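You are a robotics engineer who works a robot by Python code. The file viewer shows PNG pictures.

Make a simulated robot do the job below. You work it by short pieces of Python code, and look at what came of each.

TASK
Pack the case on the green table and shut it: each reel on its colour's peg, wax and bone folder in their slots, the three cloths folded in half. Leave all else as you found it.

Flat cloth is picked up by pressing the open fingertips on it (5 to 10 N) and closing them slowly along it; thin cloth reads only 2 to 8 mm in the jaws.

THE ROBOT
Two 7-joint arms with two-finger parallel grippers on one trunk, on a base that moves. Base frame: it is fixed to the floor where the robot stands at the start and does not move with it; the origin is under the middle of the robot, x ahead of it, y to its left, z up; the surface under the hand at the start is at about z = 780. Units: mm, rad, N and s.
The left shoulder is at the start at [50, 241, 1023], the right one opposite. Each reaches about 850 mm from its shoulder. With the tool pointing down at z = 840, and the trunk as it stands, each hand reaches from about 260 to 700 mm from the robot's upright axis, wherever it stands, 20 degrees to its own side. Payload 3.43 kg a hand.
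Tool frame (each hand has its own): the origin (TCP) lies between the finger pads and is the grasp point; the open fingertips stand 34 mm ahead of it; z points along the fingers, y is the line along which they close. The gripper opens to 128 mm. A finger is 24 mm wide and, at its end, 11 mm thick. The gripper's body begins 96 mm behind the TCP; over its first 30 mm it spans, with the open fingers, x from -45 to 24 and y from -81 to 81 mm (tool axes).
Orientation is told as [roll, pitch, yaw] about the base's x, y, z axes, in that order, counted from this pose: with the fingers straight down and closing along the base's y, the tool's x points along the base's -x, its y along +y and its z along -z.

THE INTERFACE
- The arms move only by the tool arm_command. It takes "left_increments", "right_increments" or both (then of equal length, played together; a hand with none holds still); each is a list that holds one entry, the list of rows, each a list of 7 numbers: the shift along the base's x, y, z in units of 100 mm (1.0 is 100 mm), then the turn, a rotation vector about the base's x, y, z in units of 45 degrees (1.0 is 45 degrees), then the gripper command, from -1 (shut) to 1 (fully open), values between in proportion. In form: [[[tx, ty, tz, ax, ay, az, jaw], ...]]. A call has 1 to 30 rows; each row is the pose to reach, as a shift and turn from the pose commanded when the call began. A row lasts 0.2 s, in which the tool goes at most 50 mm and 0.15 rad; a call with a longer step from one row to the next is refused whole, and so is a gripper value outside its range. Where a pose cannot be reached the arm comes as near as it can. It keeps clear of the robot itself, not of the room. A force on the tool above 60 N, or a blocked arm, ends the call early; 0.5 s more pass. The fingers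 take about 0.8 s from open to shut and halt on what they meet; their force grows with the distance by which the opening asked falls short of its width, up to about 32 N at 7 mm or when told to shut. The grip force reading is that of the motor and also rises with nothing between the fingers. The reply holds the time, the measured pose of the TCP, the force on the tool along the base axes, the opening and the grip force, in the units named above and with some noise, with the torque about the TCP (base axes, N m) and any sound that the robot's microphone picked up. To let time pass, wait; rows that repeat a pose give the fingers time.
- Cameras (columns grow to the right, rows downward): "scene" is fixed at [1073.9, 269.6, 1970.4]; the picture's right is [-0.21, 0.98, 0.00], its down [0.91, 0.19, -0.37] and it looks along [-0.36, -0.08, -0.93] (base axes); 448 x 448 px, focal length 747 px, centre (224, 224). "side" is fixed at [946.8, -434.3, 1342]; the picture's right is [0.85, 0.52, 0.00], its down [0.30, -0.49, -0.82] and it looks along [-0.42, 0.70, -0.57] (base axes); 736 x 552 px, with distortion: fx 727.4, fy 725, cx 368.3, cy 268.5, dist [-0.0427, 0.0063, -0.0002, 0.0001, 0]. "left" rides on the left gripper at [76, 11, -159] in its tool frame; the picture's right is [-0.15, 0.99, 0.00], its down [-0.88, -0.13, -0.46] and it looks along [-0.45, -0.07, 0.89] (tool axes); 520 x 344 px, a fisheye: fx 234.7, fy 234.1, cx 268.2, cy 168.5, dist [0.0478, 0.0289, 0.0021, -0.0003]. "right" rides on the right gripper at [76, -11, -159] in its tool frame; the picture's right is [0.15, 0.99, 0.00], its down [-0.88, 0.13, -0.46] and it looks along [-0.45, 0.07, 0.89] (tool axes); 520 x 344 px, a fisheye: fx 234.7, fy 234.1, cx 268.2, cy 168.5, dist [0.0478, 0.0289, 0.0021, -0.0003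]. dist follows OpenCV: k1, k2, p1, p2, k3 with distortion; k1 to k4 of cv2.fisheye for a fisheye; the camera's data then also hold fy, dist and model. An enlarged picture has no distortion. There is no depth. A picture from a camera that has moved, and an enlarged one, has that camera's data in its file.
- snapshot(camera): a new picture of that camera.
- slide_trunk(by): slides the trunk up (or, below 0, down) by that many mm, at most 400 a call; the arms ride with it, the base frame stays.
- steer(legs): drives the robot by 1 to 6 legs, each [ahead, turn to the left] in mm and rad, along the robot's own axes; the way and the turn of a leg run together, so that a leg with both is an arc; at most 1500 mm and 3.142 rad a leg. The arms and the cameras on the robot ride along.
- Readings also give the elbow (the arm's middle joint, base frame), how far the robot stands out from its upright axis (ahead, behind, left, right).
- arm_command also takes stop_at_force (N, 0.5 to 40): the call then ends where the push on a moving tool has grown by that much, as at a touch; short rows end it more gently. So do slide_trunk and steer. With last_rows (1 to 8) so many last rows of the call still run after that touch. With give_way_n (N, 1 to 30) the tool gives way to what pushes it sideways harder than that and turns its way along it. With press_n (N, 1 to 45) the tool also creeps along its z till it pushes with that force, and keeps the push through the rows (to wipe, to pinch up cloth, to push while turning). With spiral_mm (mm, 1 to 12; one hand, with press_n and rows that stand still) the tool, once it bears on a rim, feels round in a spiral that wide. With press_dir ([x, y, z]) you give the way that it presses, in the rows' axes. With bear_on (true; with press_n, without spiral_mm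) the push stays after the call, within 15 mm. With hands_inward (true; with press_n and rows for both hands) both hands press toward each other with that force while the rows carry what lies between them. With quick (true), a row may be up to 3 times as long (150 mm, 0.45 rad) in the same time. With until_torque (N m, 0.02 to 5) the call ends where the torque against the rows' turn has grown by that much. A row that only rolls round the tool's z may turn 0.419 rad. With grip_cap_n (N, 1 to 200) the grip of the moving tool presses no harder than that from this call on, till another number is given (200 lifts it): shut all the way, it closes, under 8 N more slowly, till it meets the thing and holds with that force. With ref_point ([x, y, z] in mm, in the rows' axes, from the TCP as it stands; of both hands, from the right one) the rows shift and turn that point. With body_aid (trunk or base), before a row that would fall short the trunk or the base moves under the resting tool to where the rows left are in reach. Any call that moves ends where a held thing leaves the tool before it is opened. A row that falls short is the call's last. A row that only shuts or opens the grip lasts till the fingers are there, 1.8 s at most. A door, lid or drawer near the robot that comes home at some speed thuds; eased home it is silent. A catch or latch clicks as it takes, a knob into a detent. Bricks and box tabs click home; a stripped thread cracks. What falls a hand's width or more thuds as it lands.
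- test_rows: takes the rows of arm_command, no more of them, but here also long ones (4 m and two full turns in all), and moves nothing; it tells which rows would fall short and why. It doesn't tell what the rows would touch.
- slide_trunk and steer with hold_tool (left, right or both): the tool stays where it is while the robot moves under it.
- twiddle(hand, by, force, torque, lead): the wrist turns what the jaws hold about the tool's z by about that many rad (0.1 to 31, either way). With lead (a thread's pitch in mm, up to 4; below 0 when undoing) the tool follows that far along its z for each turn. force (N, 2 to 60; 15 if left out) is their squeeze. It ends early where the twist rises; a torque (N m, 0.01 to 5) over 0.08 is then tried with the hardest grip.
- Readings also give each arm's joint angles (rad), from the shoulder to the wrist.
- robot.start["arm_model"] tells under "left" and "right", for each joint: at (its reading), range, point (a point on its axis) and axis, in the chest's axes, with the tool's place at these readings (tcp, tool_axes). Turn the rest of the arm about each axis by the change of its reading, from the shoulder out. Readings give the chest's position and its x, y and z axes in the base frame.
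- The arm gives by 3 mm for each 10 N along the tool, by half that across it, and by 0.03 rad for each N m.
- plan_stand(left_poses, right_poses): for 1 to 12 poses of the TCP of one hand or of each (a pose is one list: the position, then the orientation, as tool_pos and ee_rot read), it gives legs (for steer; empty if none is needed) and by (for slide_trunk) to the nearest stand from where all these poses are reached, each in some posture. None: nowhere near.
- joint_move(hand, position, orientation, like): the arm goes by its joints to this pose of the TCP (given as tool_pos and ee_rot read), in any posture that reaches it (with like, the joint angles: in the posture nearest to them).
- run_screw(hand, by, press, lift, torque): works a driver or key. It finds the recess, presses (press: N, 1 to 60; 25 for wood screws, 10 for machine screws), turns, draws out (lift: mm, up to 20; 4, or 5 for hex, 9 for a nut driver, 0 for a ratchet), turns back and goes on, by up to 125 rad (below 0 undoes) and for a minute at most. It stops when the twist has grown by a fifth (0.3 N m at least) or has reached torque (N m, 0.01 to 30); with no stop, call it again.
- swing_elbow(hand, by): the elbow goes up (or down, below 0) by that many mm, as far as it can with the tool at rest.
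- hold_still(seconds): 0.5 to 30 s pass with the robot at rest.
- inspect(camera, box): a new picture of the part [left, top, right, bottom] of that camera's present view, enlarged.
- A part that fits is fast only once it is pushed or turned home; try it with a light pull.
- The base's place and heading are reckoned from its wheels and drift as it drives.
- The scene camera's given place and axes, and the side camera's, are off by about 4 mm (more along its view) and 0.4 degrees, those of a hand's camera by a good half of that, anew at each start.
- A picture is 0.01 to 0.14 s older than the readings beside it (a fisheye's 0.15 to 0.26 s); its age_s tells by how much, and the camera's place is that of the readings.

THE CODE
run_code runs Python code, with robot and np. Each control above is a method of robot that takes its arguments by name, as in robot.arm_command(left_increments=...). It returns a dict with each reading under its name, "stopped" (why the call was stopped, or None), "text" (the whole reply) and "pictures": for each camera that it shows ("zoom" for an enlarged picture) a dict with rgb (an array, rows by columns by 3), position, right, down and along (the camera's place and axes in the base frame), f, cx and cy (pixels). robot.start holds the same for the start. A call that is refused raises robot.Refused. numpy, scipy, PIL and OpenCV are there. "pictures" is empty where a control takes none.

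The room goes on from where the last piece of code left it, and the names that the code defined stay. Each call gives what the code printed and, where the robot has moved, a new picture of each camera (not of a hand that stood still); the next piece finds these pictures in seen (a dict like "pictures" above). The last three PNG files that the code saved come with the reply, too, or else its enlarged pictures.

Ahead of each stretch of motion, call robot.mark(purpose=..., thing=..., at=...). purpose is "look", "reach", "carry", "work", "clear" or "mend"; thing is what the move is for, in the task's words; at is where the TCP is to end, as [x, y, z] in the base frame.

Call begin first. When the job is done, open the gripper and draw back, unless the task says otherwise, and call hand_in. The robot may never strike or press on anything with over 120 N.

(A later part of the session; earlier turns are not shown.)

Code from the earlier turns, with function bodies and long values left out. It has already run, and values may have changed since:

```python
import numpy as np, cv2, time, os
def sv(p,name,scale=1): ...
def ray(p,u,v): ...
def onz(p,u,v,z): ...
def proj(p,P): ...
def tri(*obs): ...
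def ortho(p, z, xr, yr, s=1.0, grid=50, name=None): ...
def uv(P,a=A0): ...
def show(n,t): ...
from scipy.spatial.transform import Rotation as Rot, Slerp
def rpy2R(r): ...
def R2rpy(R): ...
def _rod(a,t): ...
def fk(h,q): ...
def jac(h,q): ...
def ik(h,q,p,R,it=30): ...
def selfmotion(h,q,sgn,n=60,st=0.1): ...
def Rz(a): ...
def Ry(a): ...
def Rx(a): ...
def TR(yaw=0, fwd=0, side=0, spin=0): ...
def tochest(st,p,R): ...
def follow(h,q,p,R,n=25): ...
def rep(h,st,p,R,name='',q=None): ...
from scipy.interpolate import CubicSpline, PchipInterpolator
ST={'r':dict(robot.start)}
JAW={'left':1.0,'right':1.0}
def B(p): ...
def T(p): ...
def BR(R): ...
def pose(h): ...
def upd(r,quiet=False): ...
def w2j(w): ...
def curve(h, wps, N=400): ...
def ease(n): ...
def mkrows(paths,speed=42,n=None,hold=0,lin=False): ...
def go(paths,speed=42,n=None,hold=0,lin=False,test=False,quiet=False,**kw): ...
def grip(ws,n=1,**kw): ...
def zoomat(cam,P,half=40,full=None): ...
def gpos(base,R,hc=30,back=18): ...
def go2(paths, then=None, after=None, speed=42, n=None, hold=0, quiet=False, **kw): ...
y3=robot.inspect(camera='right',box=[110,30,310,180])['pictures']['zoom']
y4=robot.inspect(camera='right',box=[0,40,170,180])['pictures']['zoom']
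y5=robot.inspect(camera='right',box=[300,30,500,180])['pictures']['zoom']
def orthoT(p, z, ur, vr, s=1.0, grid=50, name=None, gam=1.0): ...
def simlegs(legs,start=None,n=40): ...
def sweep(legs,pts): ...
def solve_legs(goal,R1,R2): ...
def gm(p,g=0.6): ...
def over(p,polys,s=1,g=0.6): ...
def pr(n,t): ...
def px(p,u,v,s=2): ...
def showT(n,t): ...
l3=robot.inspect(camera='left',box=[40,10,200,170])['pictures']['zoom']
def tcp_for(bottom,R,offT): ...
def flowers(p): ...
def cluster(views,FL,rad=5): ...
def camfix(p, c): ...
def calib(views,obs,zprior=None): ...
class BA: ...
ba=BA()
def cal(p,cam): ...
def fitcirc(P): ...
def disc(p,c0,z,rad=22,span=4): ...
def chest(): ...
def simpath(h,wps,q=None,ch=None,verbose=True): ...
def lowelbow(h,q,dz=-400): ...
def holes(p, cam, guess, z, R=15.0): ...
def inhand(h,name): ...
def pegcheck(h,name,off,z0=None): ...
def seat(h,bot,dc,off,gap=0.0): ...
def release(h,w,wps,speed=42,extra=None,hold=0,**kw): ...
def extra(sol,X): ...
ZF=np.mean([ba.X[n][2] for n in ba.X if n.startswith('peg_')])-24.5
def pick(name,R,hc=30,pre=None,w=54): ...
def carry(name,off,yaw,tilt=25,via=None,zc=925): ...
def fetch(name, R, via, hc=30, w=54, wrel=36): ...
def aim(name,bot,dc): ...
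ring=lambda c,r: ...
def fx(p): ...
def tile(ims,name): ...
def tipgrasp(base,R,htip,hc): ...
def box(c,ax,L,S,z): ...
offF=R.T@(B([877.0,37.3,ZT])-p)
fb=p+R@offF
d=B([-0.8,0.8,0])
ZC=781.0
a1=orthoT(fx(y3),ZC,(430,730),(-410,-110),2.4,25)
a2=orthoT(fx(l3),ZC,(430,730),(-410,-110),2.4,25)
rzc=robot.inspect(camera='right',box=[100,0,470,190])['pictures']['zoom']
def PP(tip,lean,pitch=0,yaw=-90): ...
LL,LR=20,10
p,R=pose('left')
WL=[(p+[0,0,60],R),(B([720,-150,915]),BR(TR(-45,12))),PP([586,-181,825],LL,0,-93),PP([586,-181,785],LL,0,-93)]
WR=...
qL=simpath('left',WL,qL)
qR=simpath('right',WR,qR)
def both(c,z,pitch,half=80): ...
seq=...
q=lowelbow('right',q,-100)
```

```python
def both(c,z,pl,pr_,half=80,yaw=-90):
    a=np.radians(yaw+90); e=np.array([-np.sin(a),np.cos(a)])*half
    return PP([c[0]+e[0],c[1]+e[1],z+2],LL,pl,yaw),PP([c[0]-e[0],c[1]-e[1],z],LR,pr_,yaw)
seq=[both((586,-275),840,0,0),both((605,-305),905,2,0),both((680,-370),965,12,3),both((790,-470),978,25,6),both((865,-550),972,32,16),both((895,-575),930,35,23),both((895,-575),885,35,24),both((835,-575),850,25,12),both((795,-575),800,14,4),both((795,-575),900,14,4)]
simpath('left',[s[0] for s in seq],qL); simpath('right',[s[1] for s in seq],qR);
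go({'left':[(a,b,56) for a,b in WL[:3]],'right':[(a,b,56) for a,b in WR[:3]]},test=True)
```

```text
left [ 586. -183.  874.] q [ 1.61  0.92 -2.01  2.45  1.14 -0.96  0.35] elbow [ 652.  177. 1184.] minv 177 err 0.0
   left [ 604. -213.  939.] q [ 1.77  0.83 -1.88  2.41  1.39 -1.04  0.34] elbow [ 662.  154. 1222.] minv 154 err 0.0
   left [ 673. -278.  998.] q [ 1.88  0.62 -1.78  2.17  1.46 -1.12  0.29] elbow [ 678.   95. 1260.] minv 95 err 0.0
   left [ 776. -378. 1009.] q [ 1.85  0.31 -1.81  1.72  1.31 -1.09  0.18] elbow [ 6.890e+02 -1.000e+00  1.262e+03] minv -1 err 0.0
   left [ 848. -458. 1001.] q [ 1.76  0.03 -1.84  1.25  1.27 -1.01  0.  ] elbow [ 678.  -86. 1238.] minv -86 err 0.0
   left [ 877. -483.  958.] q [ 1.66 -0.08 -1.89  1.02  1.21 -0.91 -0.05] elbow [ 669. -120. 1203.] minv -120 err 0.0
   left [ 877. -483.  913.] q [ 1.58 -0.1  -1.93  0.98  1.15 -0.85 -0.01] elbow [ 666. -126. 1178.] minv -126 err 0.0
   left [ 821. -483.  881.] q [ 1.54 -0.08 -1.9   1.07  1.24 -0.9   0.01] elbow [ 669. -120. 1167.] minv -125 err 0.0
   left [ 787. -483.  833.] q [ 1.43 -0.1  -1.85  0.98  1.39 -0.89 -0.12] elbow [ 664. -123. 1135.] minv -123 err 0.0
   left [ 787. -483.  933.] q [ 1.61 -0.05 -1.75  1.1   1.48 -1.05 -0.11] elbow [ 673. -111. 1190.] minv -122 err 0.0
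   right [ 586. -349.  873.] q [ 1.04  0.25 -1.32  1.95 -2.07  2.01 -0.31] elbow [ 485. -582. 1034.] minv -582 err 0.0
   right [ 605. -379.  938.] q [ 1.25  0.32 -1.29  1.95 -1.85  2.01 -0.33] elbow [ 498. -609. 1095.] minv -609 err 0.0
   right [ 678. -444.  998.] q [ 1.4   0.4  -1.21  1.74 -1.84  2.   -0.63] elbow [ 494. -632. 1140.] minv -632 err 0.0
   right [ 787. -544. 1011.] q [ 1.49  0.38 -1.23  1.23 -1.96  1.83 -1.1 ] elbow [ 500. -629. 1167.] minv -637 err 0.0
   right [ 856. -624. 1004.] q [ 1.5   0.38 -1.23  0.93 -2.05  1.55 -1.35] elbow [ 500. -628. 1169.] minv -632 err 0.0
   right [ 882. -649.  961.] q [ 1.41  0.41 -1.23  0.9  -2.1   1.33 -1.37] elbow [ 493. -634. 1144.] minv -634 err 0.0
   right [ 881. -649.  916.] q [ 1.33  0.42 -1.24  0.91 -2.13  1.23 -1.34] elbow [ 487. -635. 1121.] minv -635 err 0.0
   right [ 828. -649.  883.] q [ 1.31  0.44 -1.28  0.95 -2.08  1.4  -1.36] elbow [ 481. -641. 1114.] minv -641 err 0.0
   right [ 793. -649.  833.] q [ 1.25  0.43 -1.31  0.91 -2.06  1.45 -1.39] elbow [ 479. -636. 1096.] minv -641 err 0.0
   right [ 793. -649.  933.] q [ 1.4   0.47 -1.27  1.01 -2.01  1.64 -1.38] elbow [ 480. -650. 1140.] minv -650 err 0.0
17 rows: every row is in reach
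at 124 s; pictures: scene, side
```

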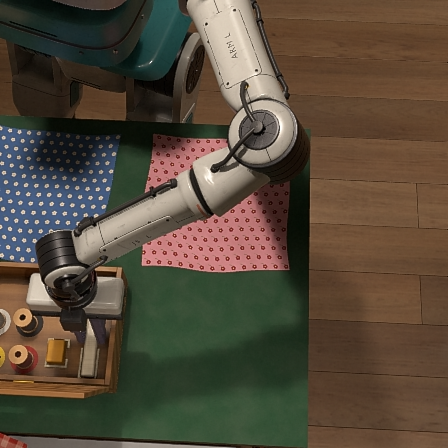

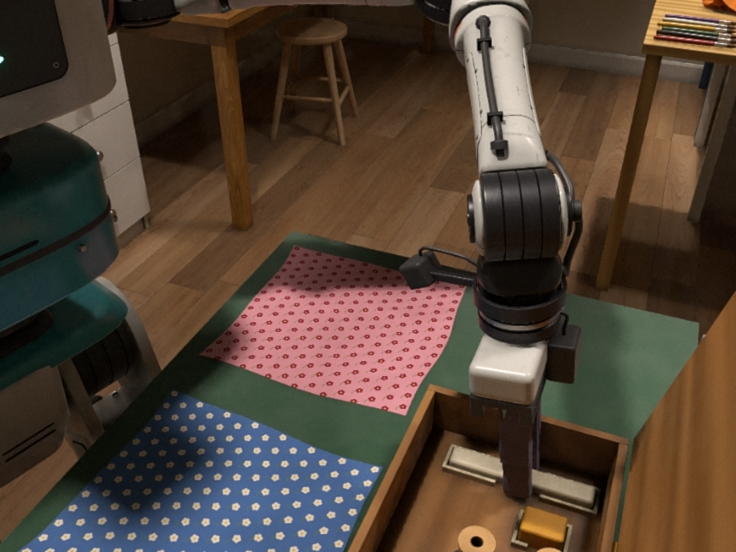

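```python
p,R=pose('left'); WP=58
hl=PP([586,-181,797],LL,0,-93); hr=PP([577,-345,795],LR,0,-93)
robot.mark(purpose='clear',thing='bone folder',at=(p+[0,0,58]).round().tolist())
release('left',26,[(p+B([-1,-1,30]),R,None),(p+B([-6,-4,58]),R,None)],speed=34)
sv(gm(robot.inspect(camera='left',box=[60,20,340,230])['pictures']['zoom'],0.8),'a.png',1.8)
robot.mark(purpose='reach',thing='blue cloth',at=hl[0].round().tolist())
go({'left':[(B([715,-150,912]),BR(TR(-45,12)),45),(*PP([592,-178,845],LL,0,-91),WP),(*hl,WP)],
    'right':[(B([780,-470,935]),BR(TR(-45,20)),45),(B([680,-375,915]),BR(TR(-75,12)),52),(*PP([585,-347,840],LR,0,-92),WP),(*hr,WP)]},speed=38,hold=1)
```

```text
t 125.6 stopped: None base [298.4, -160.7, -0.139] chest [298.5, -158.8, 1183.3]
  left T [ 829.  -133.8  904.6] rot [-0.5 -7.9  9. ] F [0.6, 1.8, -0.1] w 25.9 g 0.1 elb [ 673.  134. 1207.] q [ 1.7   0.76 -1.88  1.69  1.5  -1.28  1.24]
  right T [ 847.9 -610.3  945.5] rot [  0.5 -25.  -13.2] F [0.3, -2.6, -2.2] w 34.6 g 0.0 elb [ 468. -654. 1111.] q [ 1.28  0.5  -1.13  1.22 -2.2   1.42 -2.43]
   ["left joints allow a turn about the tool's z of: [4.189, -1.745]"]
t 129.7 stopped: None base [298.4, -160.6, -0.139] chest [298.4, -158.7, 1182.4]
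  left T [ 585.9 -169.6  828.3] rot [  0.2 -20.2 -83.5] F [-0.4, 0.3, 0.3] w 58.2 g 0.1 elb [ 645.  186. 1160.] q [ 1.5   0.94 -2.09  2.39  1.   -0.88  0.28]
  right T [ 576.9 -338.5  828.2] rot [ -0.1 -10.3 -83.5] F [1.8, -1.5, 0.7] w 57.6 g 0.1 elb [ 510. -587. 1094.] q [ 1.28  0.24 -1.7   1.91 -1.92  1.66 -0.12]
   ["left joints allow a turn about the tool's z of: [3.491, -2.967]", "right joints allow a turn about the tool's z of: [3.316, -2.967]"]
at 130 s; pictures: scene, right, left, side, a.png
```

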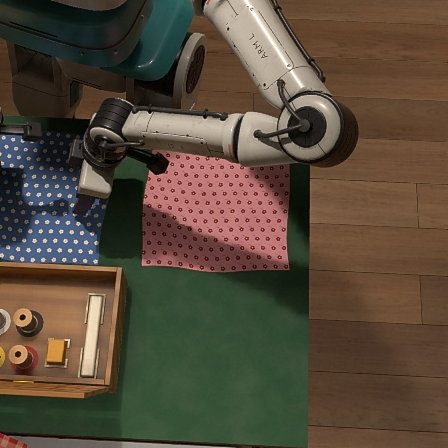

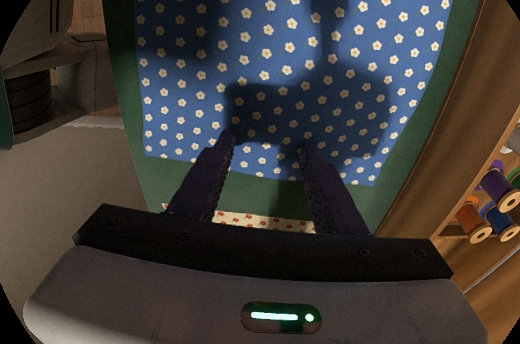

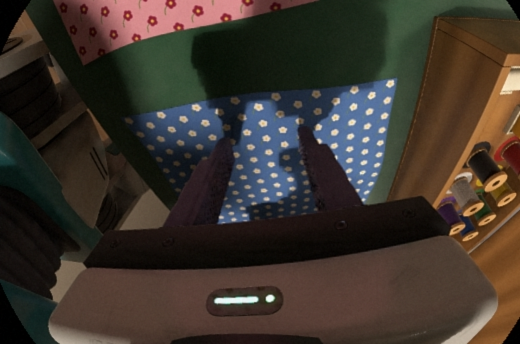

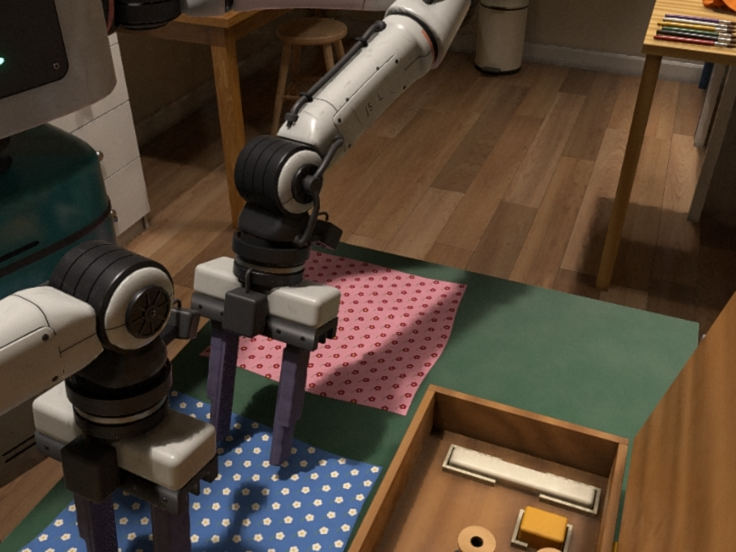

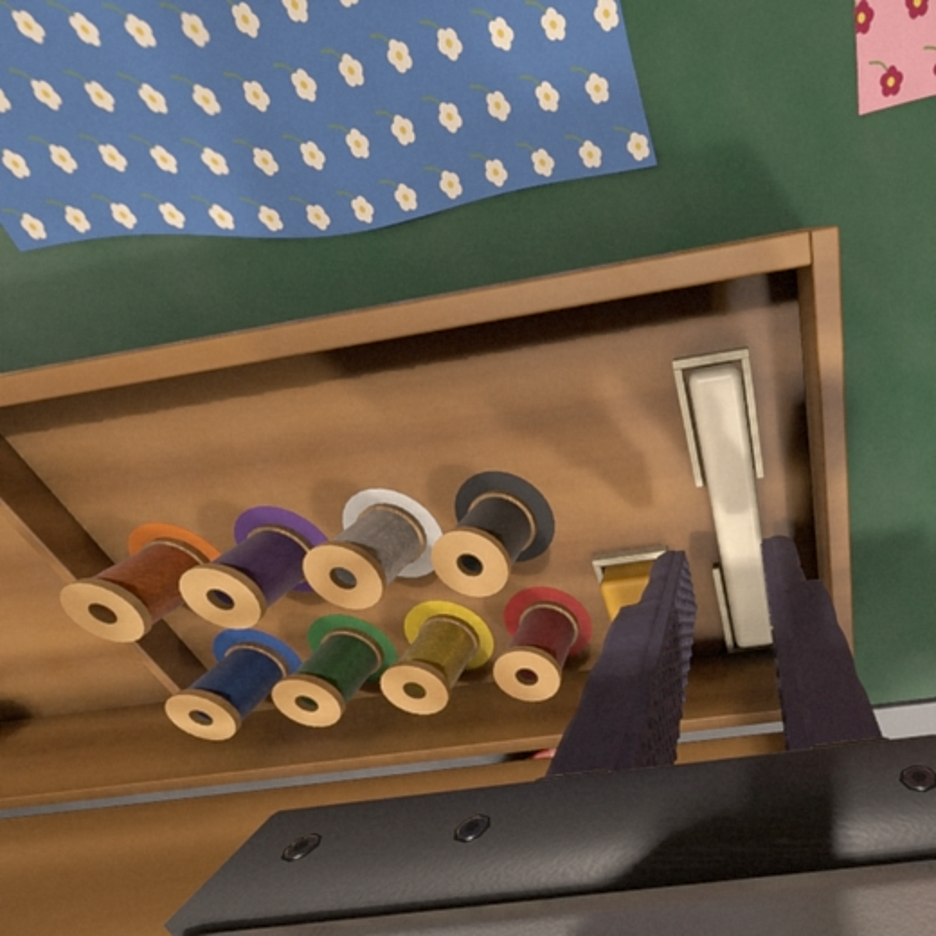

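```python
def press(hs,ws,n=8,**kw):
    rows={h+'_increments':[[[0,0,0,0,0,0,w2j(w)] for w in ws]] for h in hs}
    r=robot.arm_command(**rows,press_n=n,press_dir=[0,0,-1],**kw)
    for h in hs: JAW[h]=w2j(ws[-1])
    upd(r)
    for h in hs: p,R=pose(h); print('  tip',h,T(p+R[:,2]*34).round(1))
    return r
robot.mark(purpose='work',thing='blue cloth',at=(hl[0]-[0,0,12]).round().tolist())
press(['left','right'],[WP]*7,8,grip_cap_n=200)
```

```text
t 131.4 stopped: None base [298.4, -160.7, -0.139] chest [297.6, -158.8, 1182.5]
  left T [ 585.9 -170.1  817.9] rot [  0.4 -20.2 -83.8] F [-0.1, 1.2, 8.2] w 58.2 g 0.1 elb [ 646.  183. 1153.] q [ 1.47  0.94 -2.09  2.37  0.97 -0.87  0.28]
  right T [ 576.8 -339.1  816.9] rot [  0.  -10.3 -83.5] F [-0.7, -2.7, 8.5] w 57.6 g 0.0 elb [ 508. -587. 1088.] q [ 1.27  0.24 -1.72  1.89 -1.94  1.64 -0.13]
   ["left joints allow a turn about the tool's z of: [3.665, -2.967]", "right joints allow a turn about the tool's z of: [3.316, -2.967]"]
  tip left [ 585.6 -181.8  786. ]
  tip right [ 576.5 -345.2  783.4]
at 131 s; pictures: scene, right, left, side
```

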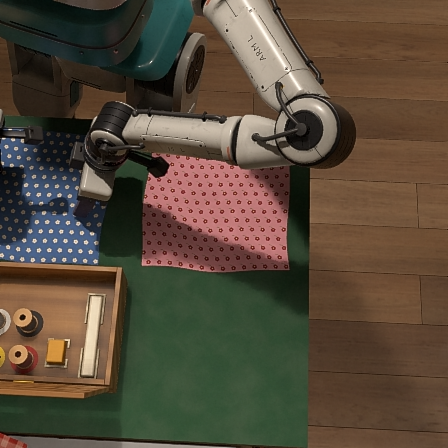

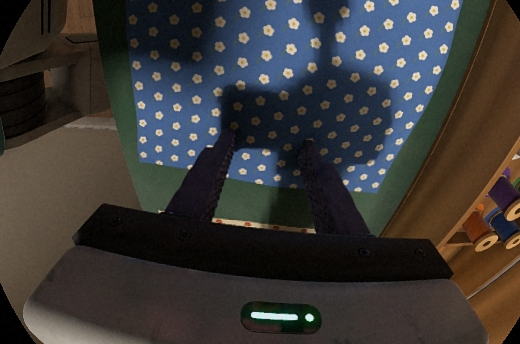

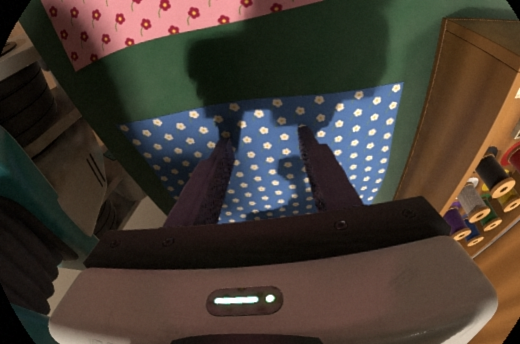

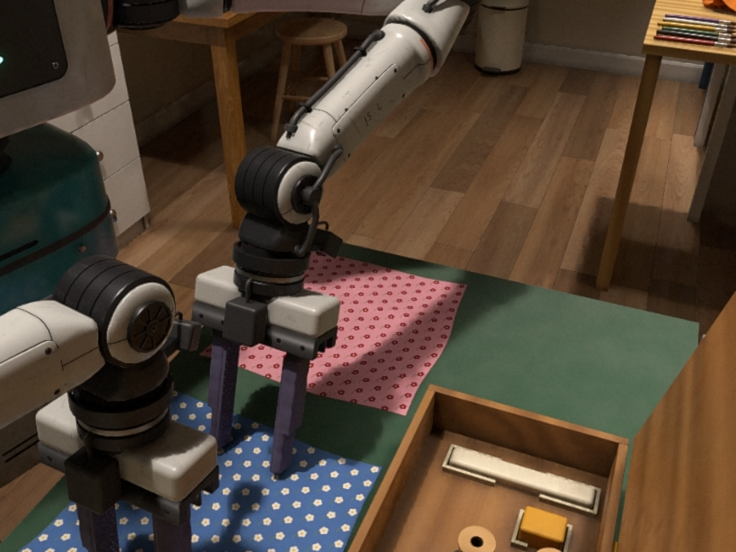

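```python
press(['left','right'],[52,46,40,34,28,22,16,0,0],8)
sv(gm(robot.inspect(camera='left',box=[150,60,390,240])['pictures']['zoom'],0.6),'a.png',1.8)
sv(gm(robot.inspect(camera='right',box=[150,20,390,230])['pictures']['zoom'],0.6),'b.png',1.8)
sv(gm(robot.inspect(camera='side',box=[60,370,400,552])['pictures']['zoom'],0.7),'c.png',1.4)
```

```text
t 135.6 stopped: None base [298.5, -160.6, -0.139] chest [297.8, -158.7, 1182.4]
  left T [ 586.  -170.3  818. ] rot [  0.3 -20.1 -83.9] F [-0.2, 1.7, 7.8] w 2.6 g 32.2 elb [ 647.  183. 1153.] q [ 1.47  0.93 -2.09  2.37  0.98 -0.87  0.27]
  right T [ 577.8 -338.7  816.9] rot [  0.1 -10.  -83.8] F [3.8, -0.1, 7.9] w 2.9 g 32.1 elb [ 508. -588. 1088.] q [ 1.26  0.25 -1.72  1.89 -1.95  1.64 -0.13]
   ["left joints allow a turn about the tool's z of: [3.665, -2.967]", "right joints allow a turn about the tool's z of: [3.316, -2.967]"]
  tip left [ 585.6 -181.9  786.1]
  tip right [ 577.6 -344.6  783.4]
at 136 s; pictures: scene, right, left, side, a.png, b.png, c.png
```

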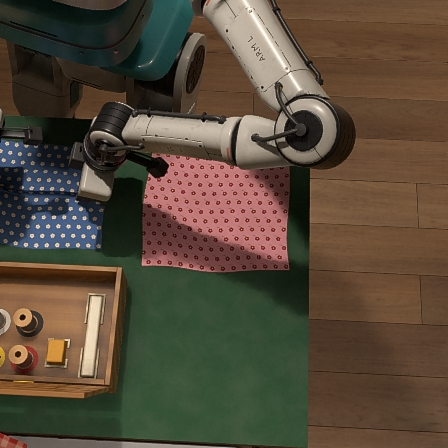

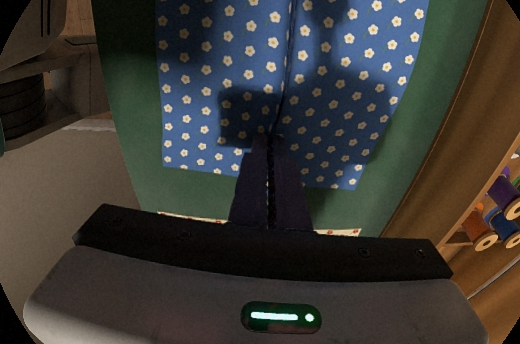

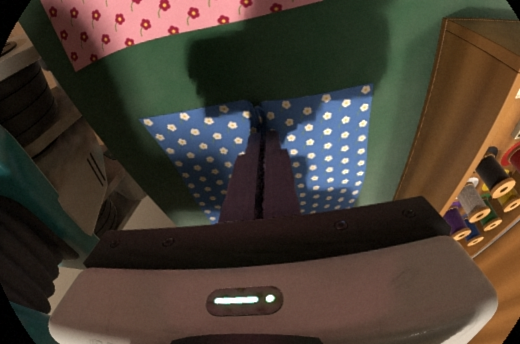

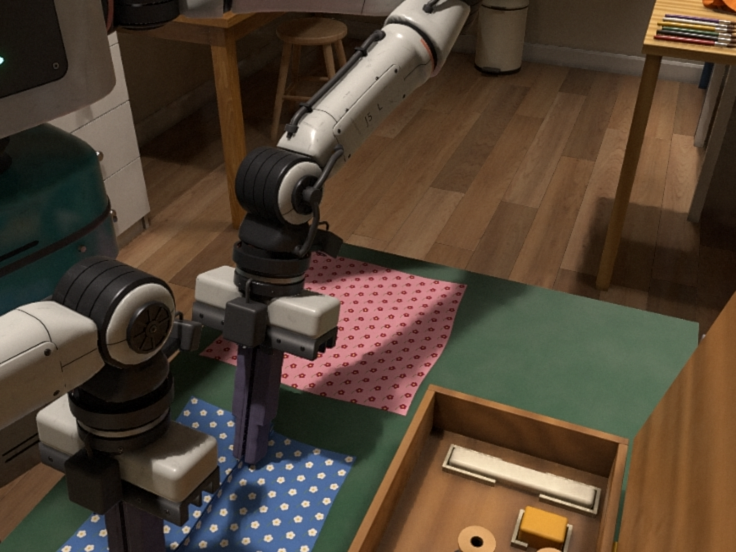

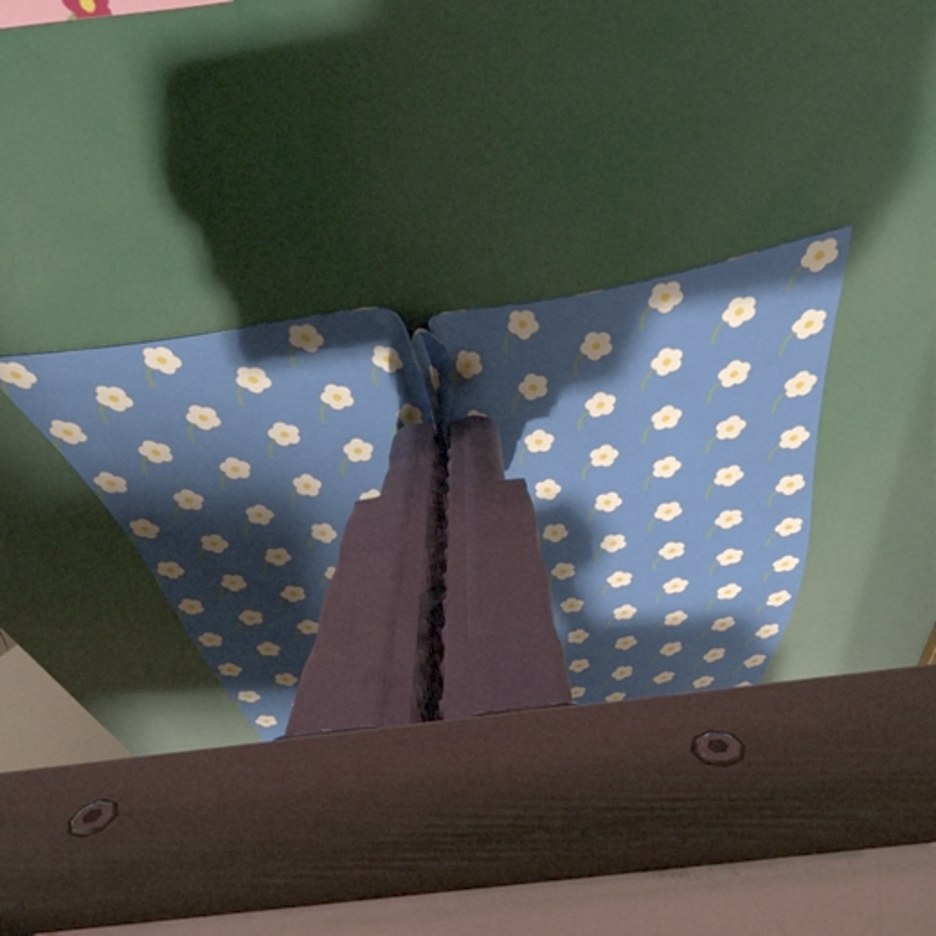

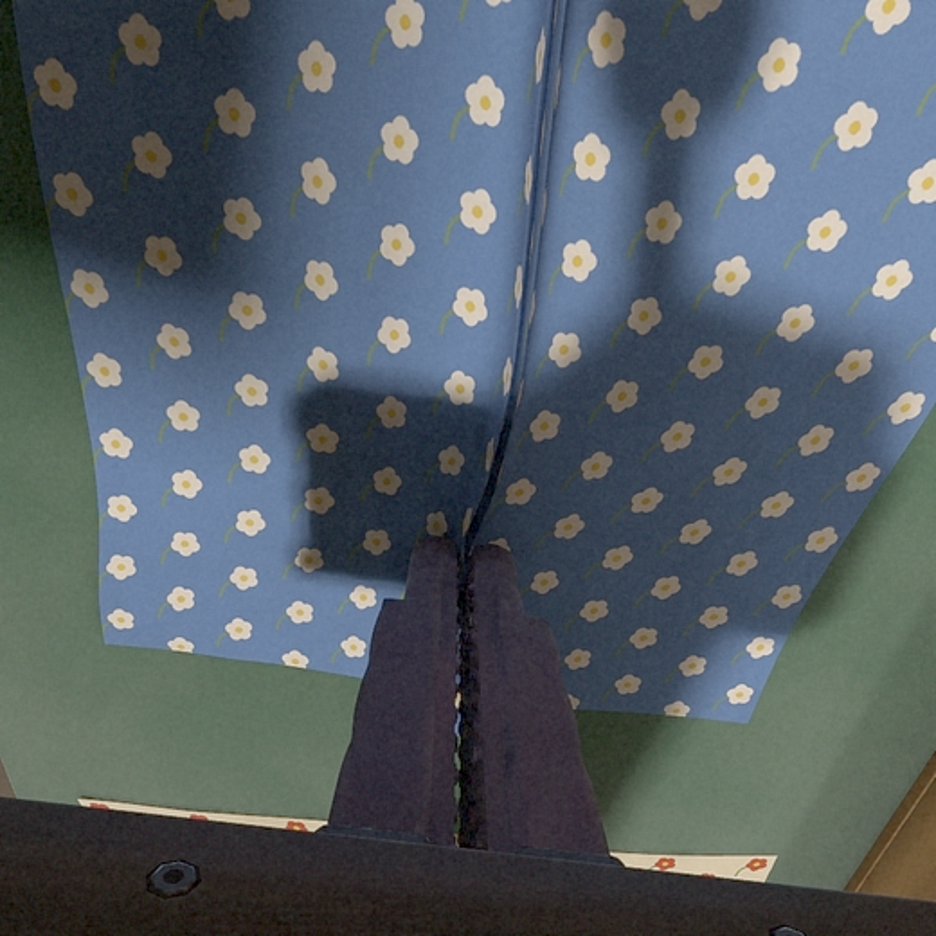

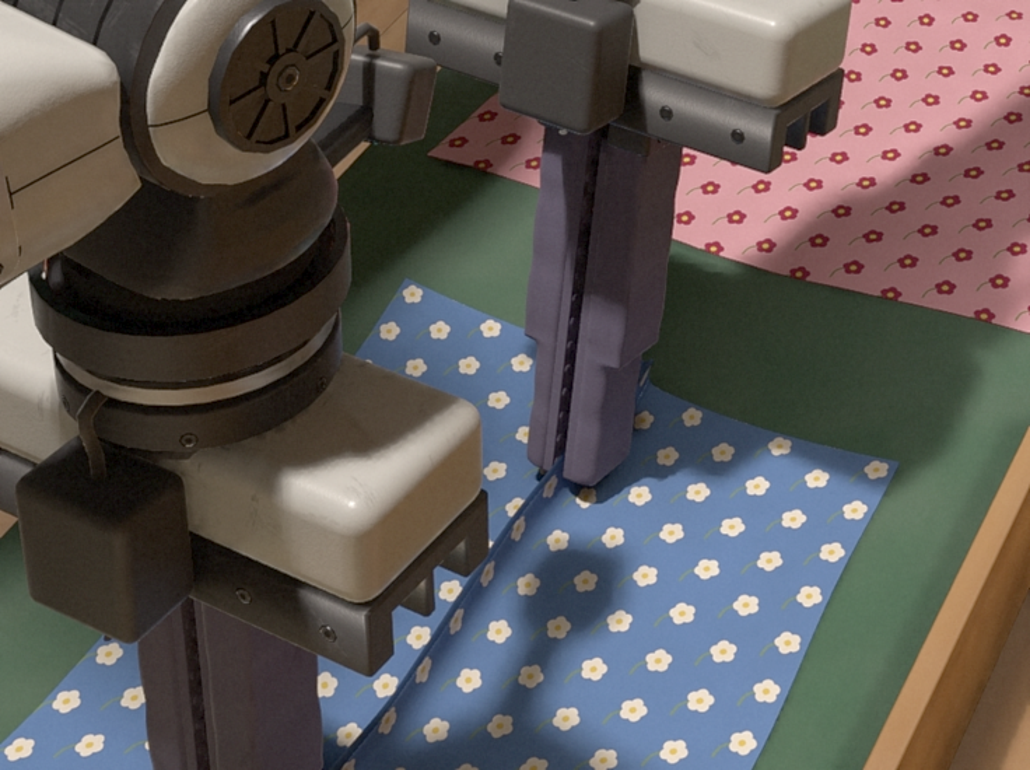

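```python
def cur_par():
    (pl,Rl),(pr,Rr)=pose('left'),pose('right'); a=T(pl+Rl[:,2]*34);b=T(pr+Rr[:,2]*34); c=(a+b)/2; d=a-b
    pit=lambda R:np.degrees(np.arctan2((Rz(-9)@R)[0,2],-(Rz(-9)@R)[2,2]))
    yaw=-90+np.degrees(np.arctan2(-d[0],d[1]))
    Rb=Rz(-(yaw+90))
    pit=lambda R:np.degrees(np.arctan2((Rb@Rz(-9)@R)[0,2],-(Rb@Rz(-9)@R)[2,2]))
    return np.array([c[0],c[1],c[2]-1,pit(Rl),pit(Rr),np.hypot(d[0],d[1])/2,yaw])
def par2poses(x): return both((x[0],x[1]),x[2],x[3],x[4],x[5],x[6])
def rows_both(seq,speed=36,hold=0,widths=None,lin=False,n=None):
    X=np.array([cur_par()]+[list(s) for s in seq],float)
    dist=lambda D:np.maximum(np.linalg.norm(D[:,:3],axis=1),np.abs(D[:,3:5]).max(1)*5.5)
    s=np.r_[0,np.cumsum(np.maximum(dist(np.diff(X,axis=0)),1e-3))]; ss=np.linspace(0,s[-1],500); Xd=PchipInterpolator(s,X)(ss)
    L=np.r_[0,np.cumsum(np.maximum(dist(np.diff(Xd,axis=0)),1e-6))]
    ez=(lambda n:np.arange(1,n+1)/n) if lin else ease
    if n is None:
        n=1
        while np.diff(np.r_[0,ez(n)]).max()*L[-1]>speed: n+=1
    Xs=np.column_stack([np.interp(ez(n)*L[-1],L,Xd[:,i]) for i in range(7)]); out={}
    for k,h in enumerate(('left','right')):
        p0,Ra=pose(h); pm,Rm=par2poses(X[0])[k]; e0=np.r_[pm-p0,Rot.from_matrix(Rm@Ra.T).as_rotvec()]; rows=[]
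        for i,x in enumerate(Xs):
            p,R=par2poses(x)[k]; d=np.r_[p-p0,Rot.from_matrix(R@Ra.T).as_rotvec()]-e0*max(0,1-(i+1)/min(n,4))
            rows.append(list(d[:3]/100)+list(d[3:]/(np.pi/4))+[JAW[h]])
        out[h+'_increments']=[rows+[rows[-1]]*hold]
    return out
def go_both(seq,test=False,speed=36,hold=0,lin=False,n=None,**kw):
    rows=rows_both(seq,speed,hold,lin=lin,n=n)
    if test: r=robot.test_rows(**rows); print(len(rows['left_increments'][0]),'rows:',r['text']); return r
    r=upd(robot.arm_command(**rows,**kw)); print('  par',cur_par().round(1)); return r
x0=cur_par(); print(x0.round(1))
seq=[(583,-268,830,0,0,81,-93),(592,-285,885,1,0,80.5,-92),(622,-320,935,5,1,80.5,-90)]
go_both(seq,test=True,speed=26)
robot.mark(purpose='work',thing='blue cloth (fold in half)',at=par2poses(seq[-1])[0][0].round().tolist())
go_both(seq,speed=26,hold=2)
sv(gm(robot.inspect(camera='left',box=[150,30,390,240])['pictures']['zoom'],0.6),'a.png',1.8)
sv(gm(robot.inspect(camera='right',box=[150,10,390,230])['pictures']['zoom'],0.6),'b.png',1.8)
sv(gm(robot.inspect(camera='side',box=[60,330,400,552])['pictures']['zoom'],0.7),'c.png',1.4)
```

```text
[ 5.816e+02 -2.633e+02  7.837e+02  3.000e-01  1.000e-01  8.140e+01
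 -9.280e+01]
9 rows: every row is in reach
t 137.9 stopped: None base [298.4, -160.6, -0.139] chest [298.5, -158.8, 1182.1]
  left T [ 618.8 -227.4  966. ] rot [  5.  -19.9 -82.8] F [-0.5, 1.3, -0.1] w 2.6 g 32.0 elb [ 665.  143. 1238.] q [ 1.83  0.78 -1.82  2.37  1.46 -1.09  0.33]
  right T [ 620.7 -395.1  965.5] rot [  0.8 -10.  -81.4] F [-0.7, -1.5, -2.2] w 2.6 g 32.0 elb [ 499. -630. 1199.] q [ 1.63  0.39 -1.58  1.92 -1.59  1.72 -0.34]
   ["left joints allow a turn about the tool's z of: [3.316, -2.618]", "right joints allow a turn about the tool's z of: [3.316, -2.618]"]
  par [ 6.213e+02 -3.200e+02  9.321e+02  4.700e+00  8.000e-01  8.100e+01
 -9.010e+01]
at 138 s; pictures: scene, right, left, side, a.png, b.png, c.png
```

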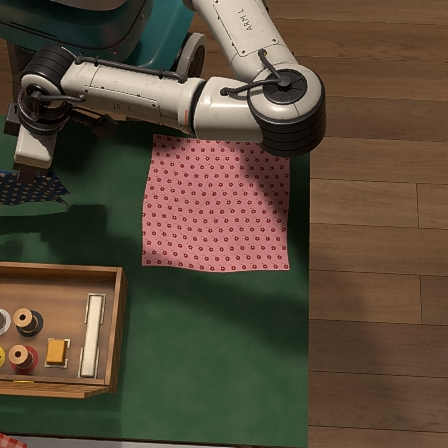

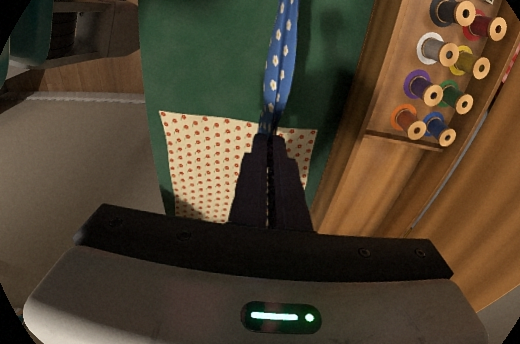

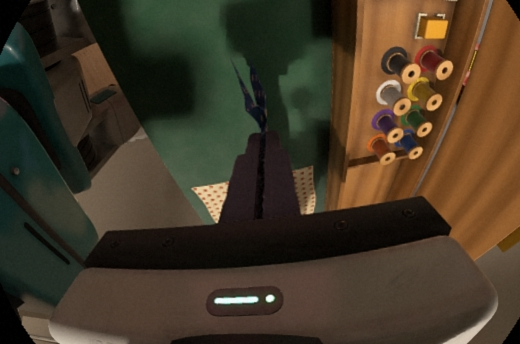

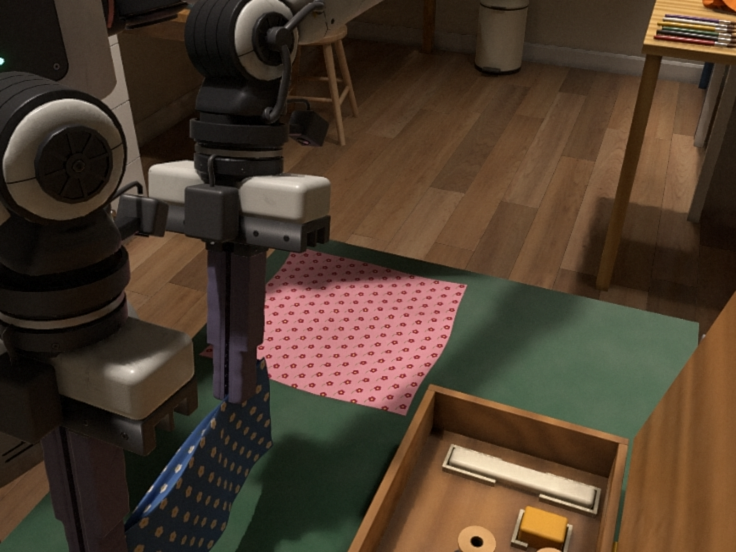

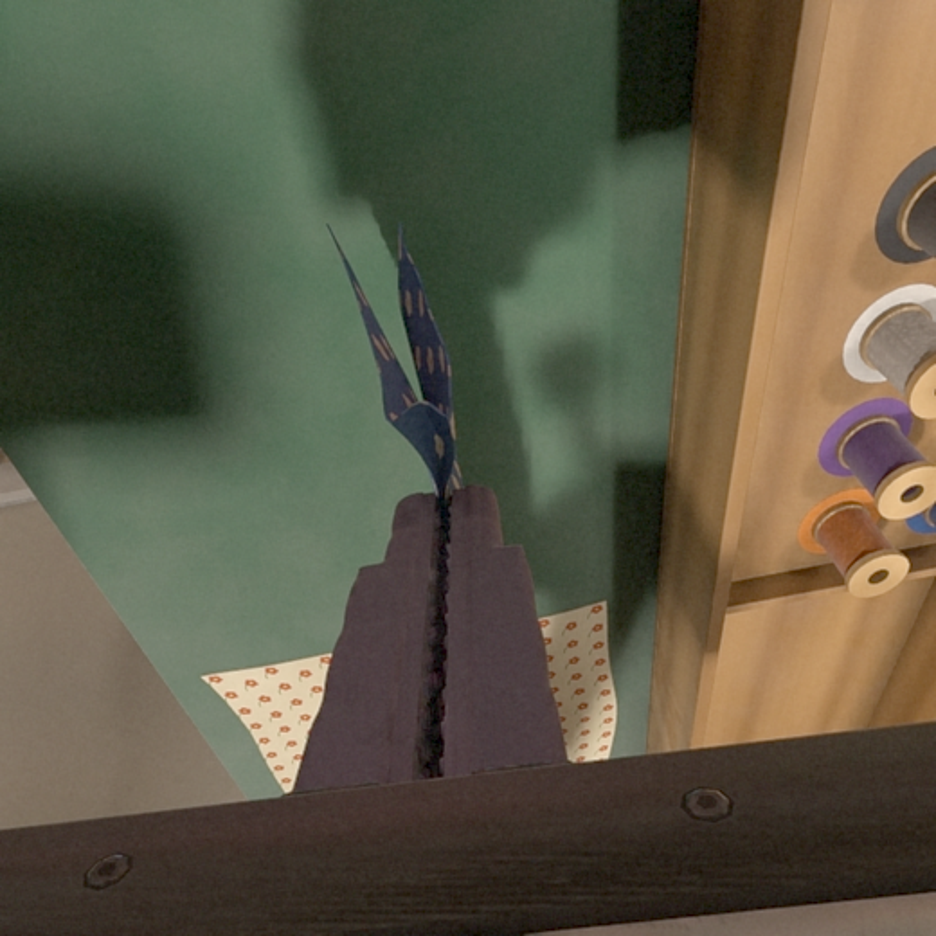

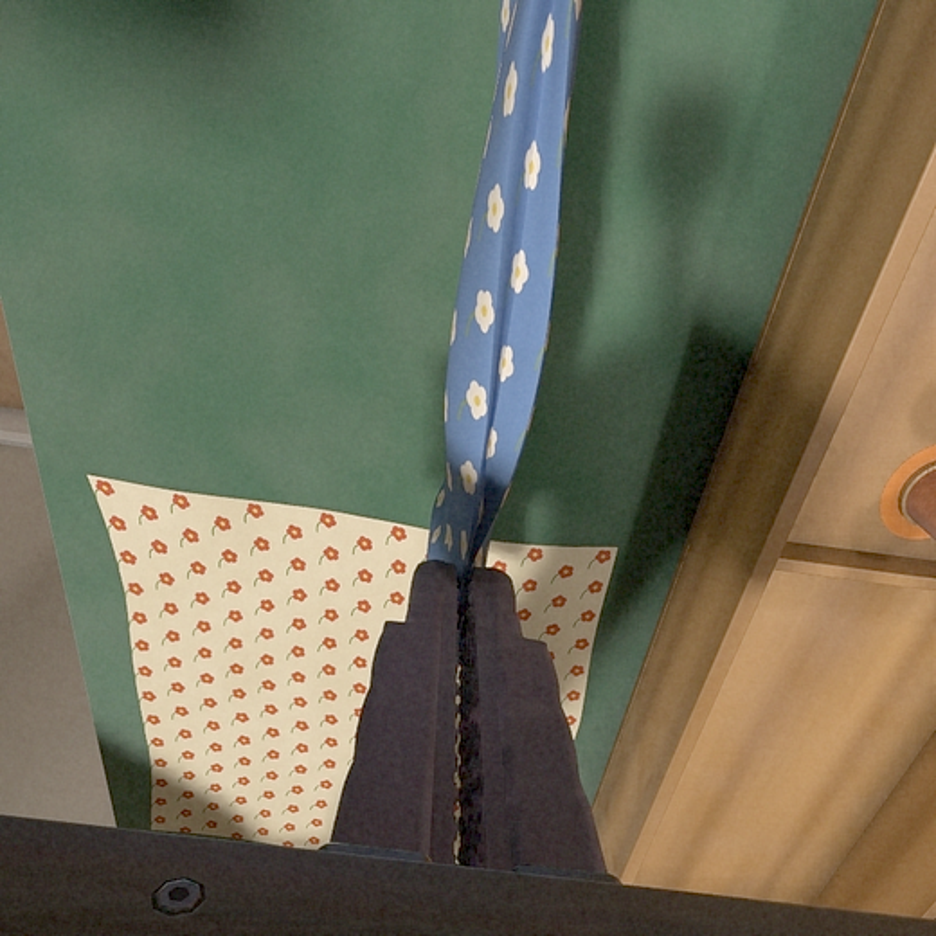

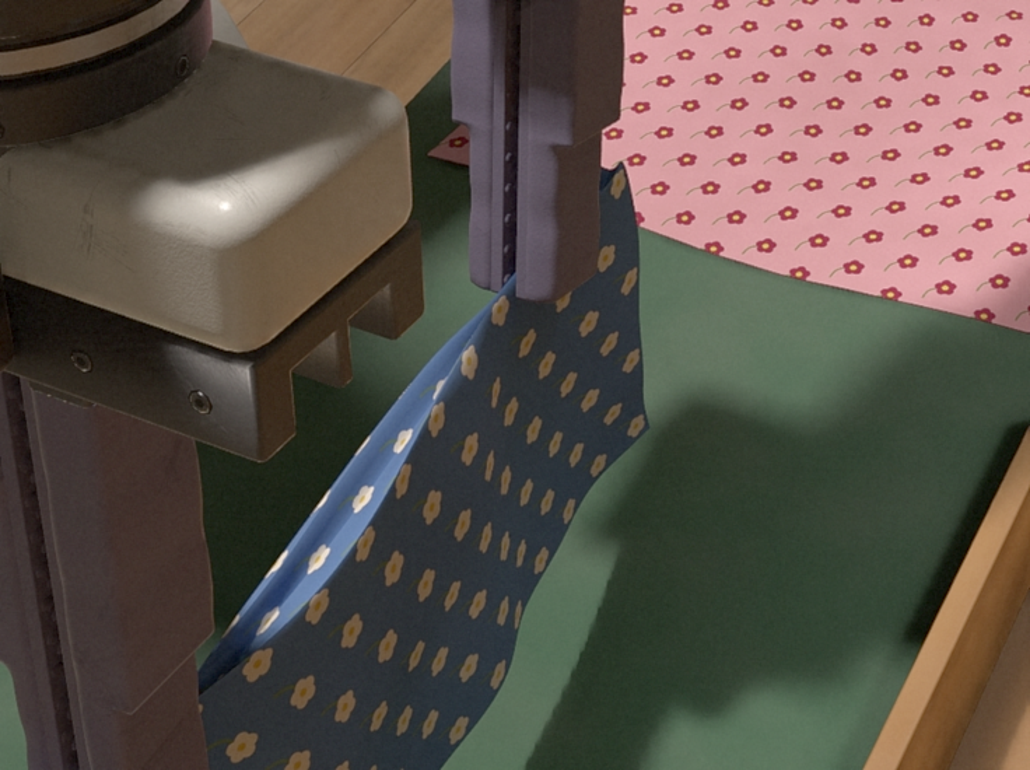

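```python
np.set_printoptions(suppress=True)
za=robot.inspect(camera='left',box=[150,30,390,240])['pictures']['zoom']; zs_=robot.inspect(camera='side',box=[60,330,400,552])['pictures']['zoom']
showT('far hem corner',tri(px(cal(za,'left'),402,226,1.8),px(zs_,648,430,1.4)))
showT('fold end',tri(px(cal(za,'left'),425,402,1.8),px(zs_,619,163,1.4)))
showT('pink FR by side cam',(onz(*px(zs_,430,155,1.4),781),[0]))
x=cur_par(); 
for a in((402,226),(329,225)): 
    o,d=ray(*px(cal(za,'left'),*a,1.8)); o=T(o); d=Rz(-9)@d; print([ (o+d*(z-o[2])/d[2]).round() for z in(815,825,835)])
seq=[(690,-375,975,13,3,80.5,-90),(790,-470,990,25,7,80.5,-90),(865,-550,985,32,17,80.5,-90),(893,-575,940,35,23,80.5,-90),(895,-575,905,35,24,80.5,-90),(835,-575,860,25,12,80.5,-90),(795,-575,800,14,4,80.5,-90)]
simpath('left',[par2poses(s)[0] for s in seq]); simpath('right',[par2poses(s)[1] for s in seq]);
go_both(seq[:5],test=True)
```

```text
far hem corner T [ 622.  -196.1  832.5] [4. 4.]
fold end T [ 620.1 -195.3  938.8] [2.6 2.6]
pink FR by side cam T [450.1 -70.  781. ] [0]
[array([ 626., -200.,  815.]), array([ 626., -197.,  825.]), array([ 626., -193.,  835.])]
[array([ 601., -196.,  815.]), array([ 602., -192.,  825.]), array([ 603., -189.,  835.])]
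   left [ 683. -283. 1008.] q [ 1.9   0.61 -1.77  2.14  1.48 -1.14  0.27] elbow [ 677.   93. 1264.] minv 93 err 0.0
   left [ 776. -378. 1021.] q [ 1.87  0.31 -1.8   1.72  1.34 -1.11  0.16] elbow [ 687.    0. 1267.] minv 0 err 0.0
   left [ 848. -458. 1014.] q [ 1.79  0.04 -1.82  1.25  1.3  -1.03 -0.02] elbow [ 677.  -84. 1244.] minv -84 err 0.0
   left [ 875. -483.  968.] q [ 1.68 -0.08 -1.88  1.04  1.22 -0.93 -0.05] elbow [ 669. -118. 1209.] minv -118 err 0.0
   left [ 877. -483.  933.] q [ 1.62 -0.09 -1.92  1.01  1.18 -0.88 -0.02] elbow [ 668. -123. 1190.] minv -123 err 0.0
   left [ 821. -483.  891.] q [ 1.56 -0.08 -1.89  1.08  1.26 -0.91  0.  ] elbow [ 670. -118. 1173.] minv -122 err 0.0
   left [ 787. -483.  833.] q [ 1.44 -0.09 -1.85  0.99  1.39 -0.89 -0.12] elbow [ 664. -123. 1135.] minv -123 err 0.0
   right [ 688. -450. 1008.] q [ 1.7   0.44 -1.55  1.69 -1.59  1.75 -0.63] elbow [ 488. -642. 1219.] minv -642 err 0.0
   right [ 786. -545. 1023.] q [ 1.71  0.42 -1.56  1.25 -1.69  1.65 -1.05] elbow [ 490. -638. 1222.] minv -645 err 0.0
   right [ 855. -625. 1017.] q [ 1.67  0.42 -1.56  0.96 -1.77  1.42 -1.29] elbow [ 493. -637. 1210.] minv -640 err 0.0
   right [ 880. -650.  971.] q [ 1.57  0.44 -1.56  0.91 -1.83  1.22 -1.31] elbow [ 490. -642. 1183.] minv -642 err 0.0
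   right [ 881. -650.  936.] q [ 1.51  0.44 -1.58  0.92 -1.86  1.14 -1.28] elbow [ 489. -643. 1166.] minv -643 err 0.0
   right [ 828. -650.  893.] q [ 1.48  0.47 -1.62  0.96 -1.81  1.29 -1.31] elbow [ 484. -648. 1155.] minv -648 err 0.0
   right [ 793. -650.  833.] q [ 1.4   0.44 -1.65  0.91 -1.79  1.32 -1.34] elbow [ 485. -642. 1131.] minv -648 err 0.0
15 rows: every row is in reach
at 138 s; pictures: scene, side, 208_zoom.png, 209_zoom.png
```

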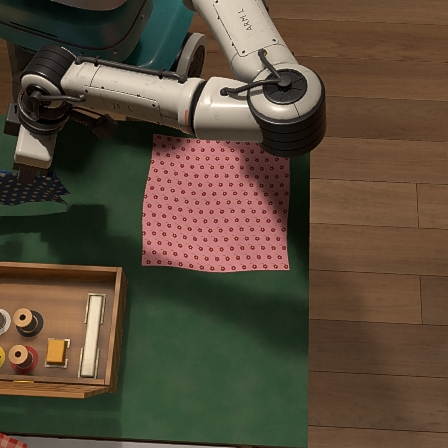

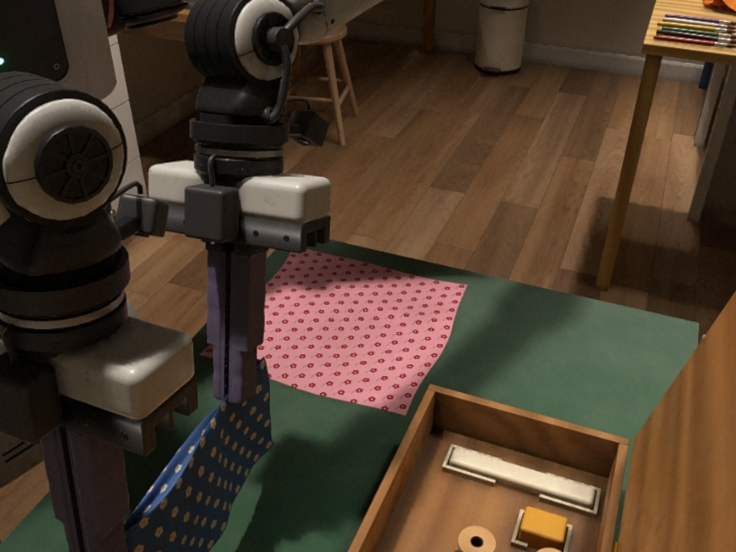

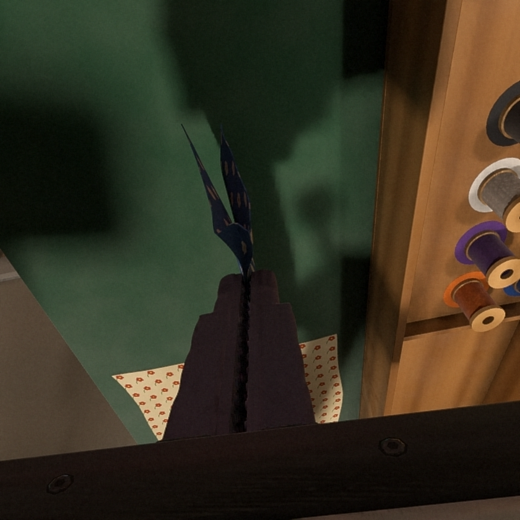

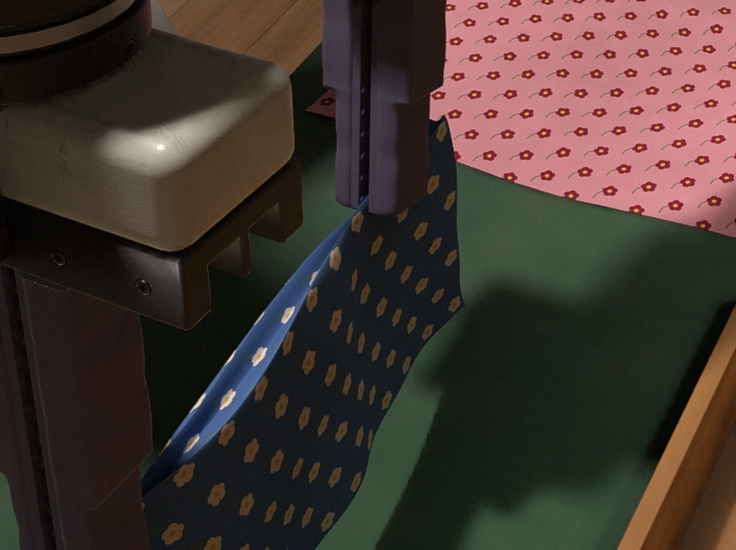

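```python
seq=[(685,-372,975,13,3,80.5,-90),(780,-470,988,24,6,80.5,-90),(850,-555,982,31,14,80.5,-90),(882,-575,945,34,21,80.5,-90),(906,-575,900,36,26,80.5,-90)]
robot.mark(purpose='carry',thing='blue cloth',at=par2poses((790,-575,800,14,4,80.5,-90))[0][0].round().tolist())
go_both(seq,speed=30,hold=2)
sv(gm(robot.inspect(camera='left',box=[150,20,390,240])['pictures']['zoom'],0.6),'a.png',1.8)
sv(gm(robot.inspect(camera='right',box=[130,0,410,240])['pictures']['zoom'],0.6),'b.png',1.8)
```

```text
t 142.5 stopped: None base [298.4, -160.7, -0.139] chest [298.5, -158.7, 1182.6]
  left T [ 887.3 -482.9  927.4] rot [ 38.1 -16.1 -92.9] F [0.1, 0.9, -1.7] w 2.6 g 32.0 elb [ 667. -126. 1184.] q [ 1.6  -0.1  -1.93  0.96  1.15 -0.86 -0.03]
  right T [ 890.9 -649.4  929.7] rot [ 26.   -9.1 -85.3] F [-2.8, -1.1, -0.2] w 2.6 g 31.9 elb [ 492. -639. 1160.] q [ 1.49  0.43 -1.57  0.89 -1.88  1.1  -1.29]
   ["left joints allow a turn about the tool's z of: [2.967, -3.491]", "right joints allow a turn about the tool's z of: [4.363, -1.745]"]
  par [ 905.8 -574.9  899.6   36.5   25.7   80.4  -90.3]
at 143 s; pictures: scene, right, left, side, a.png, b.png
```

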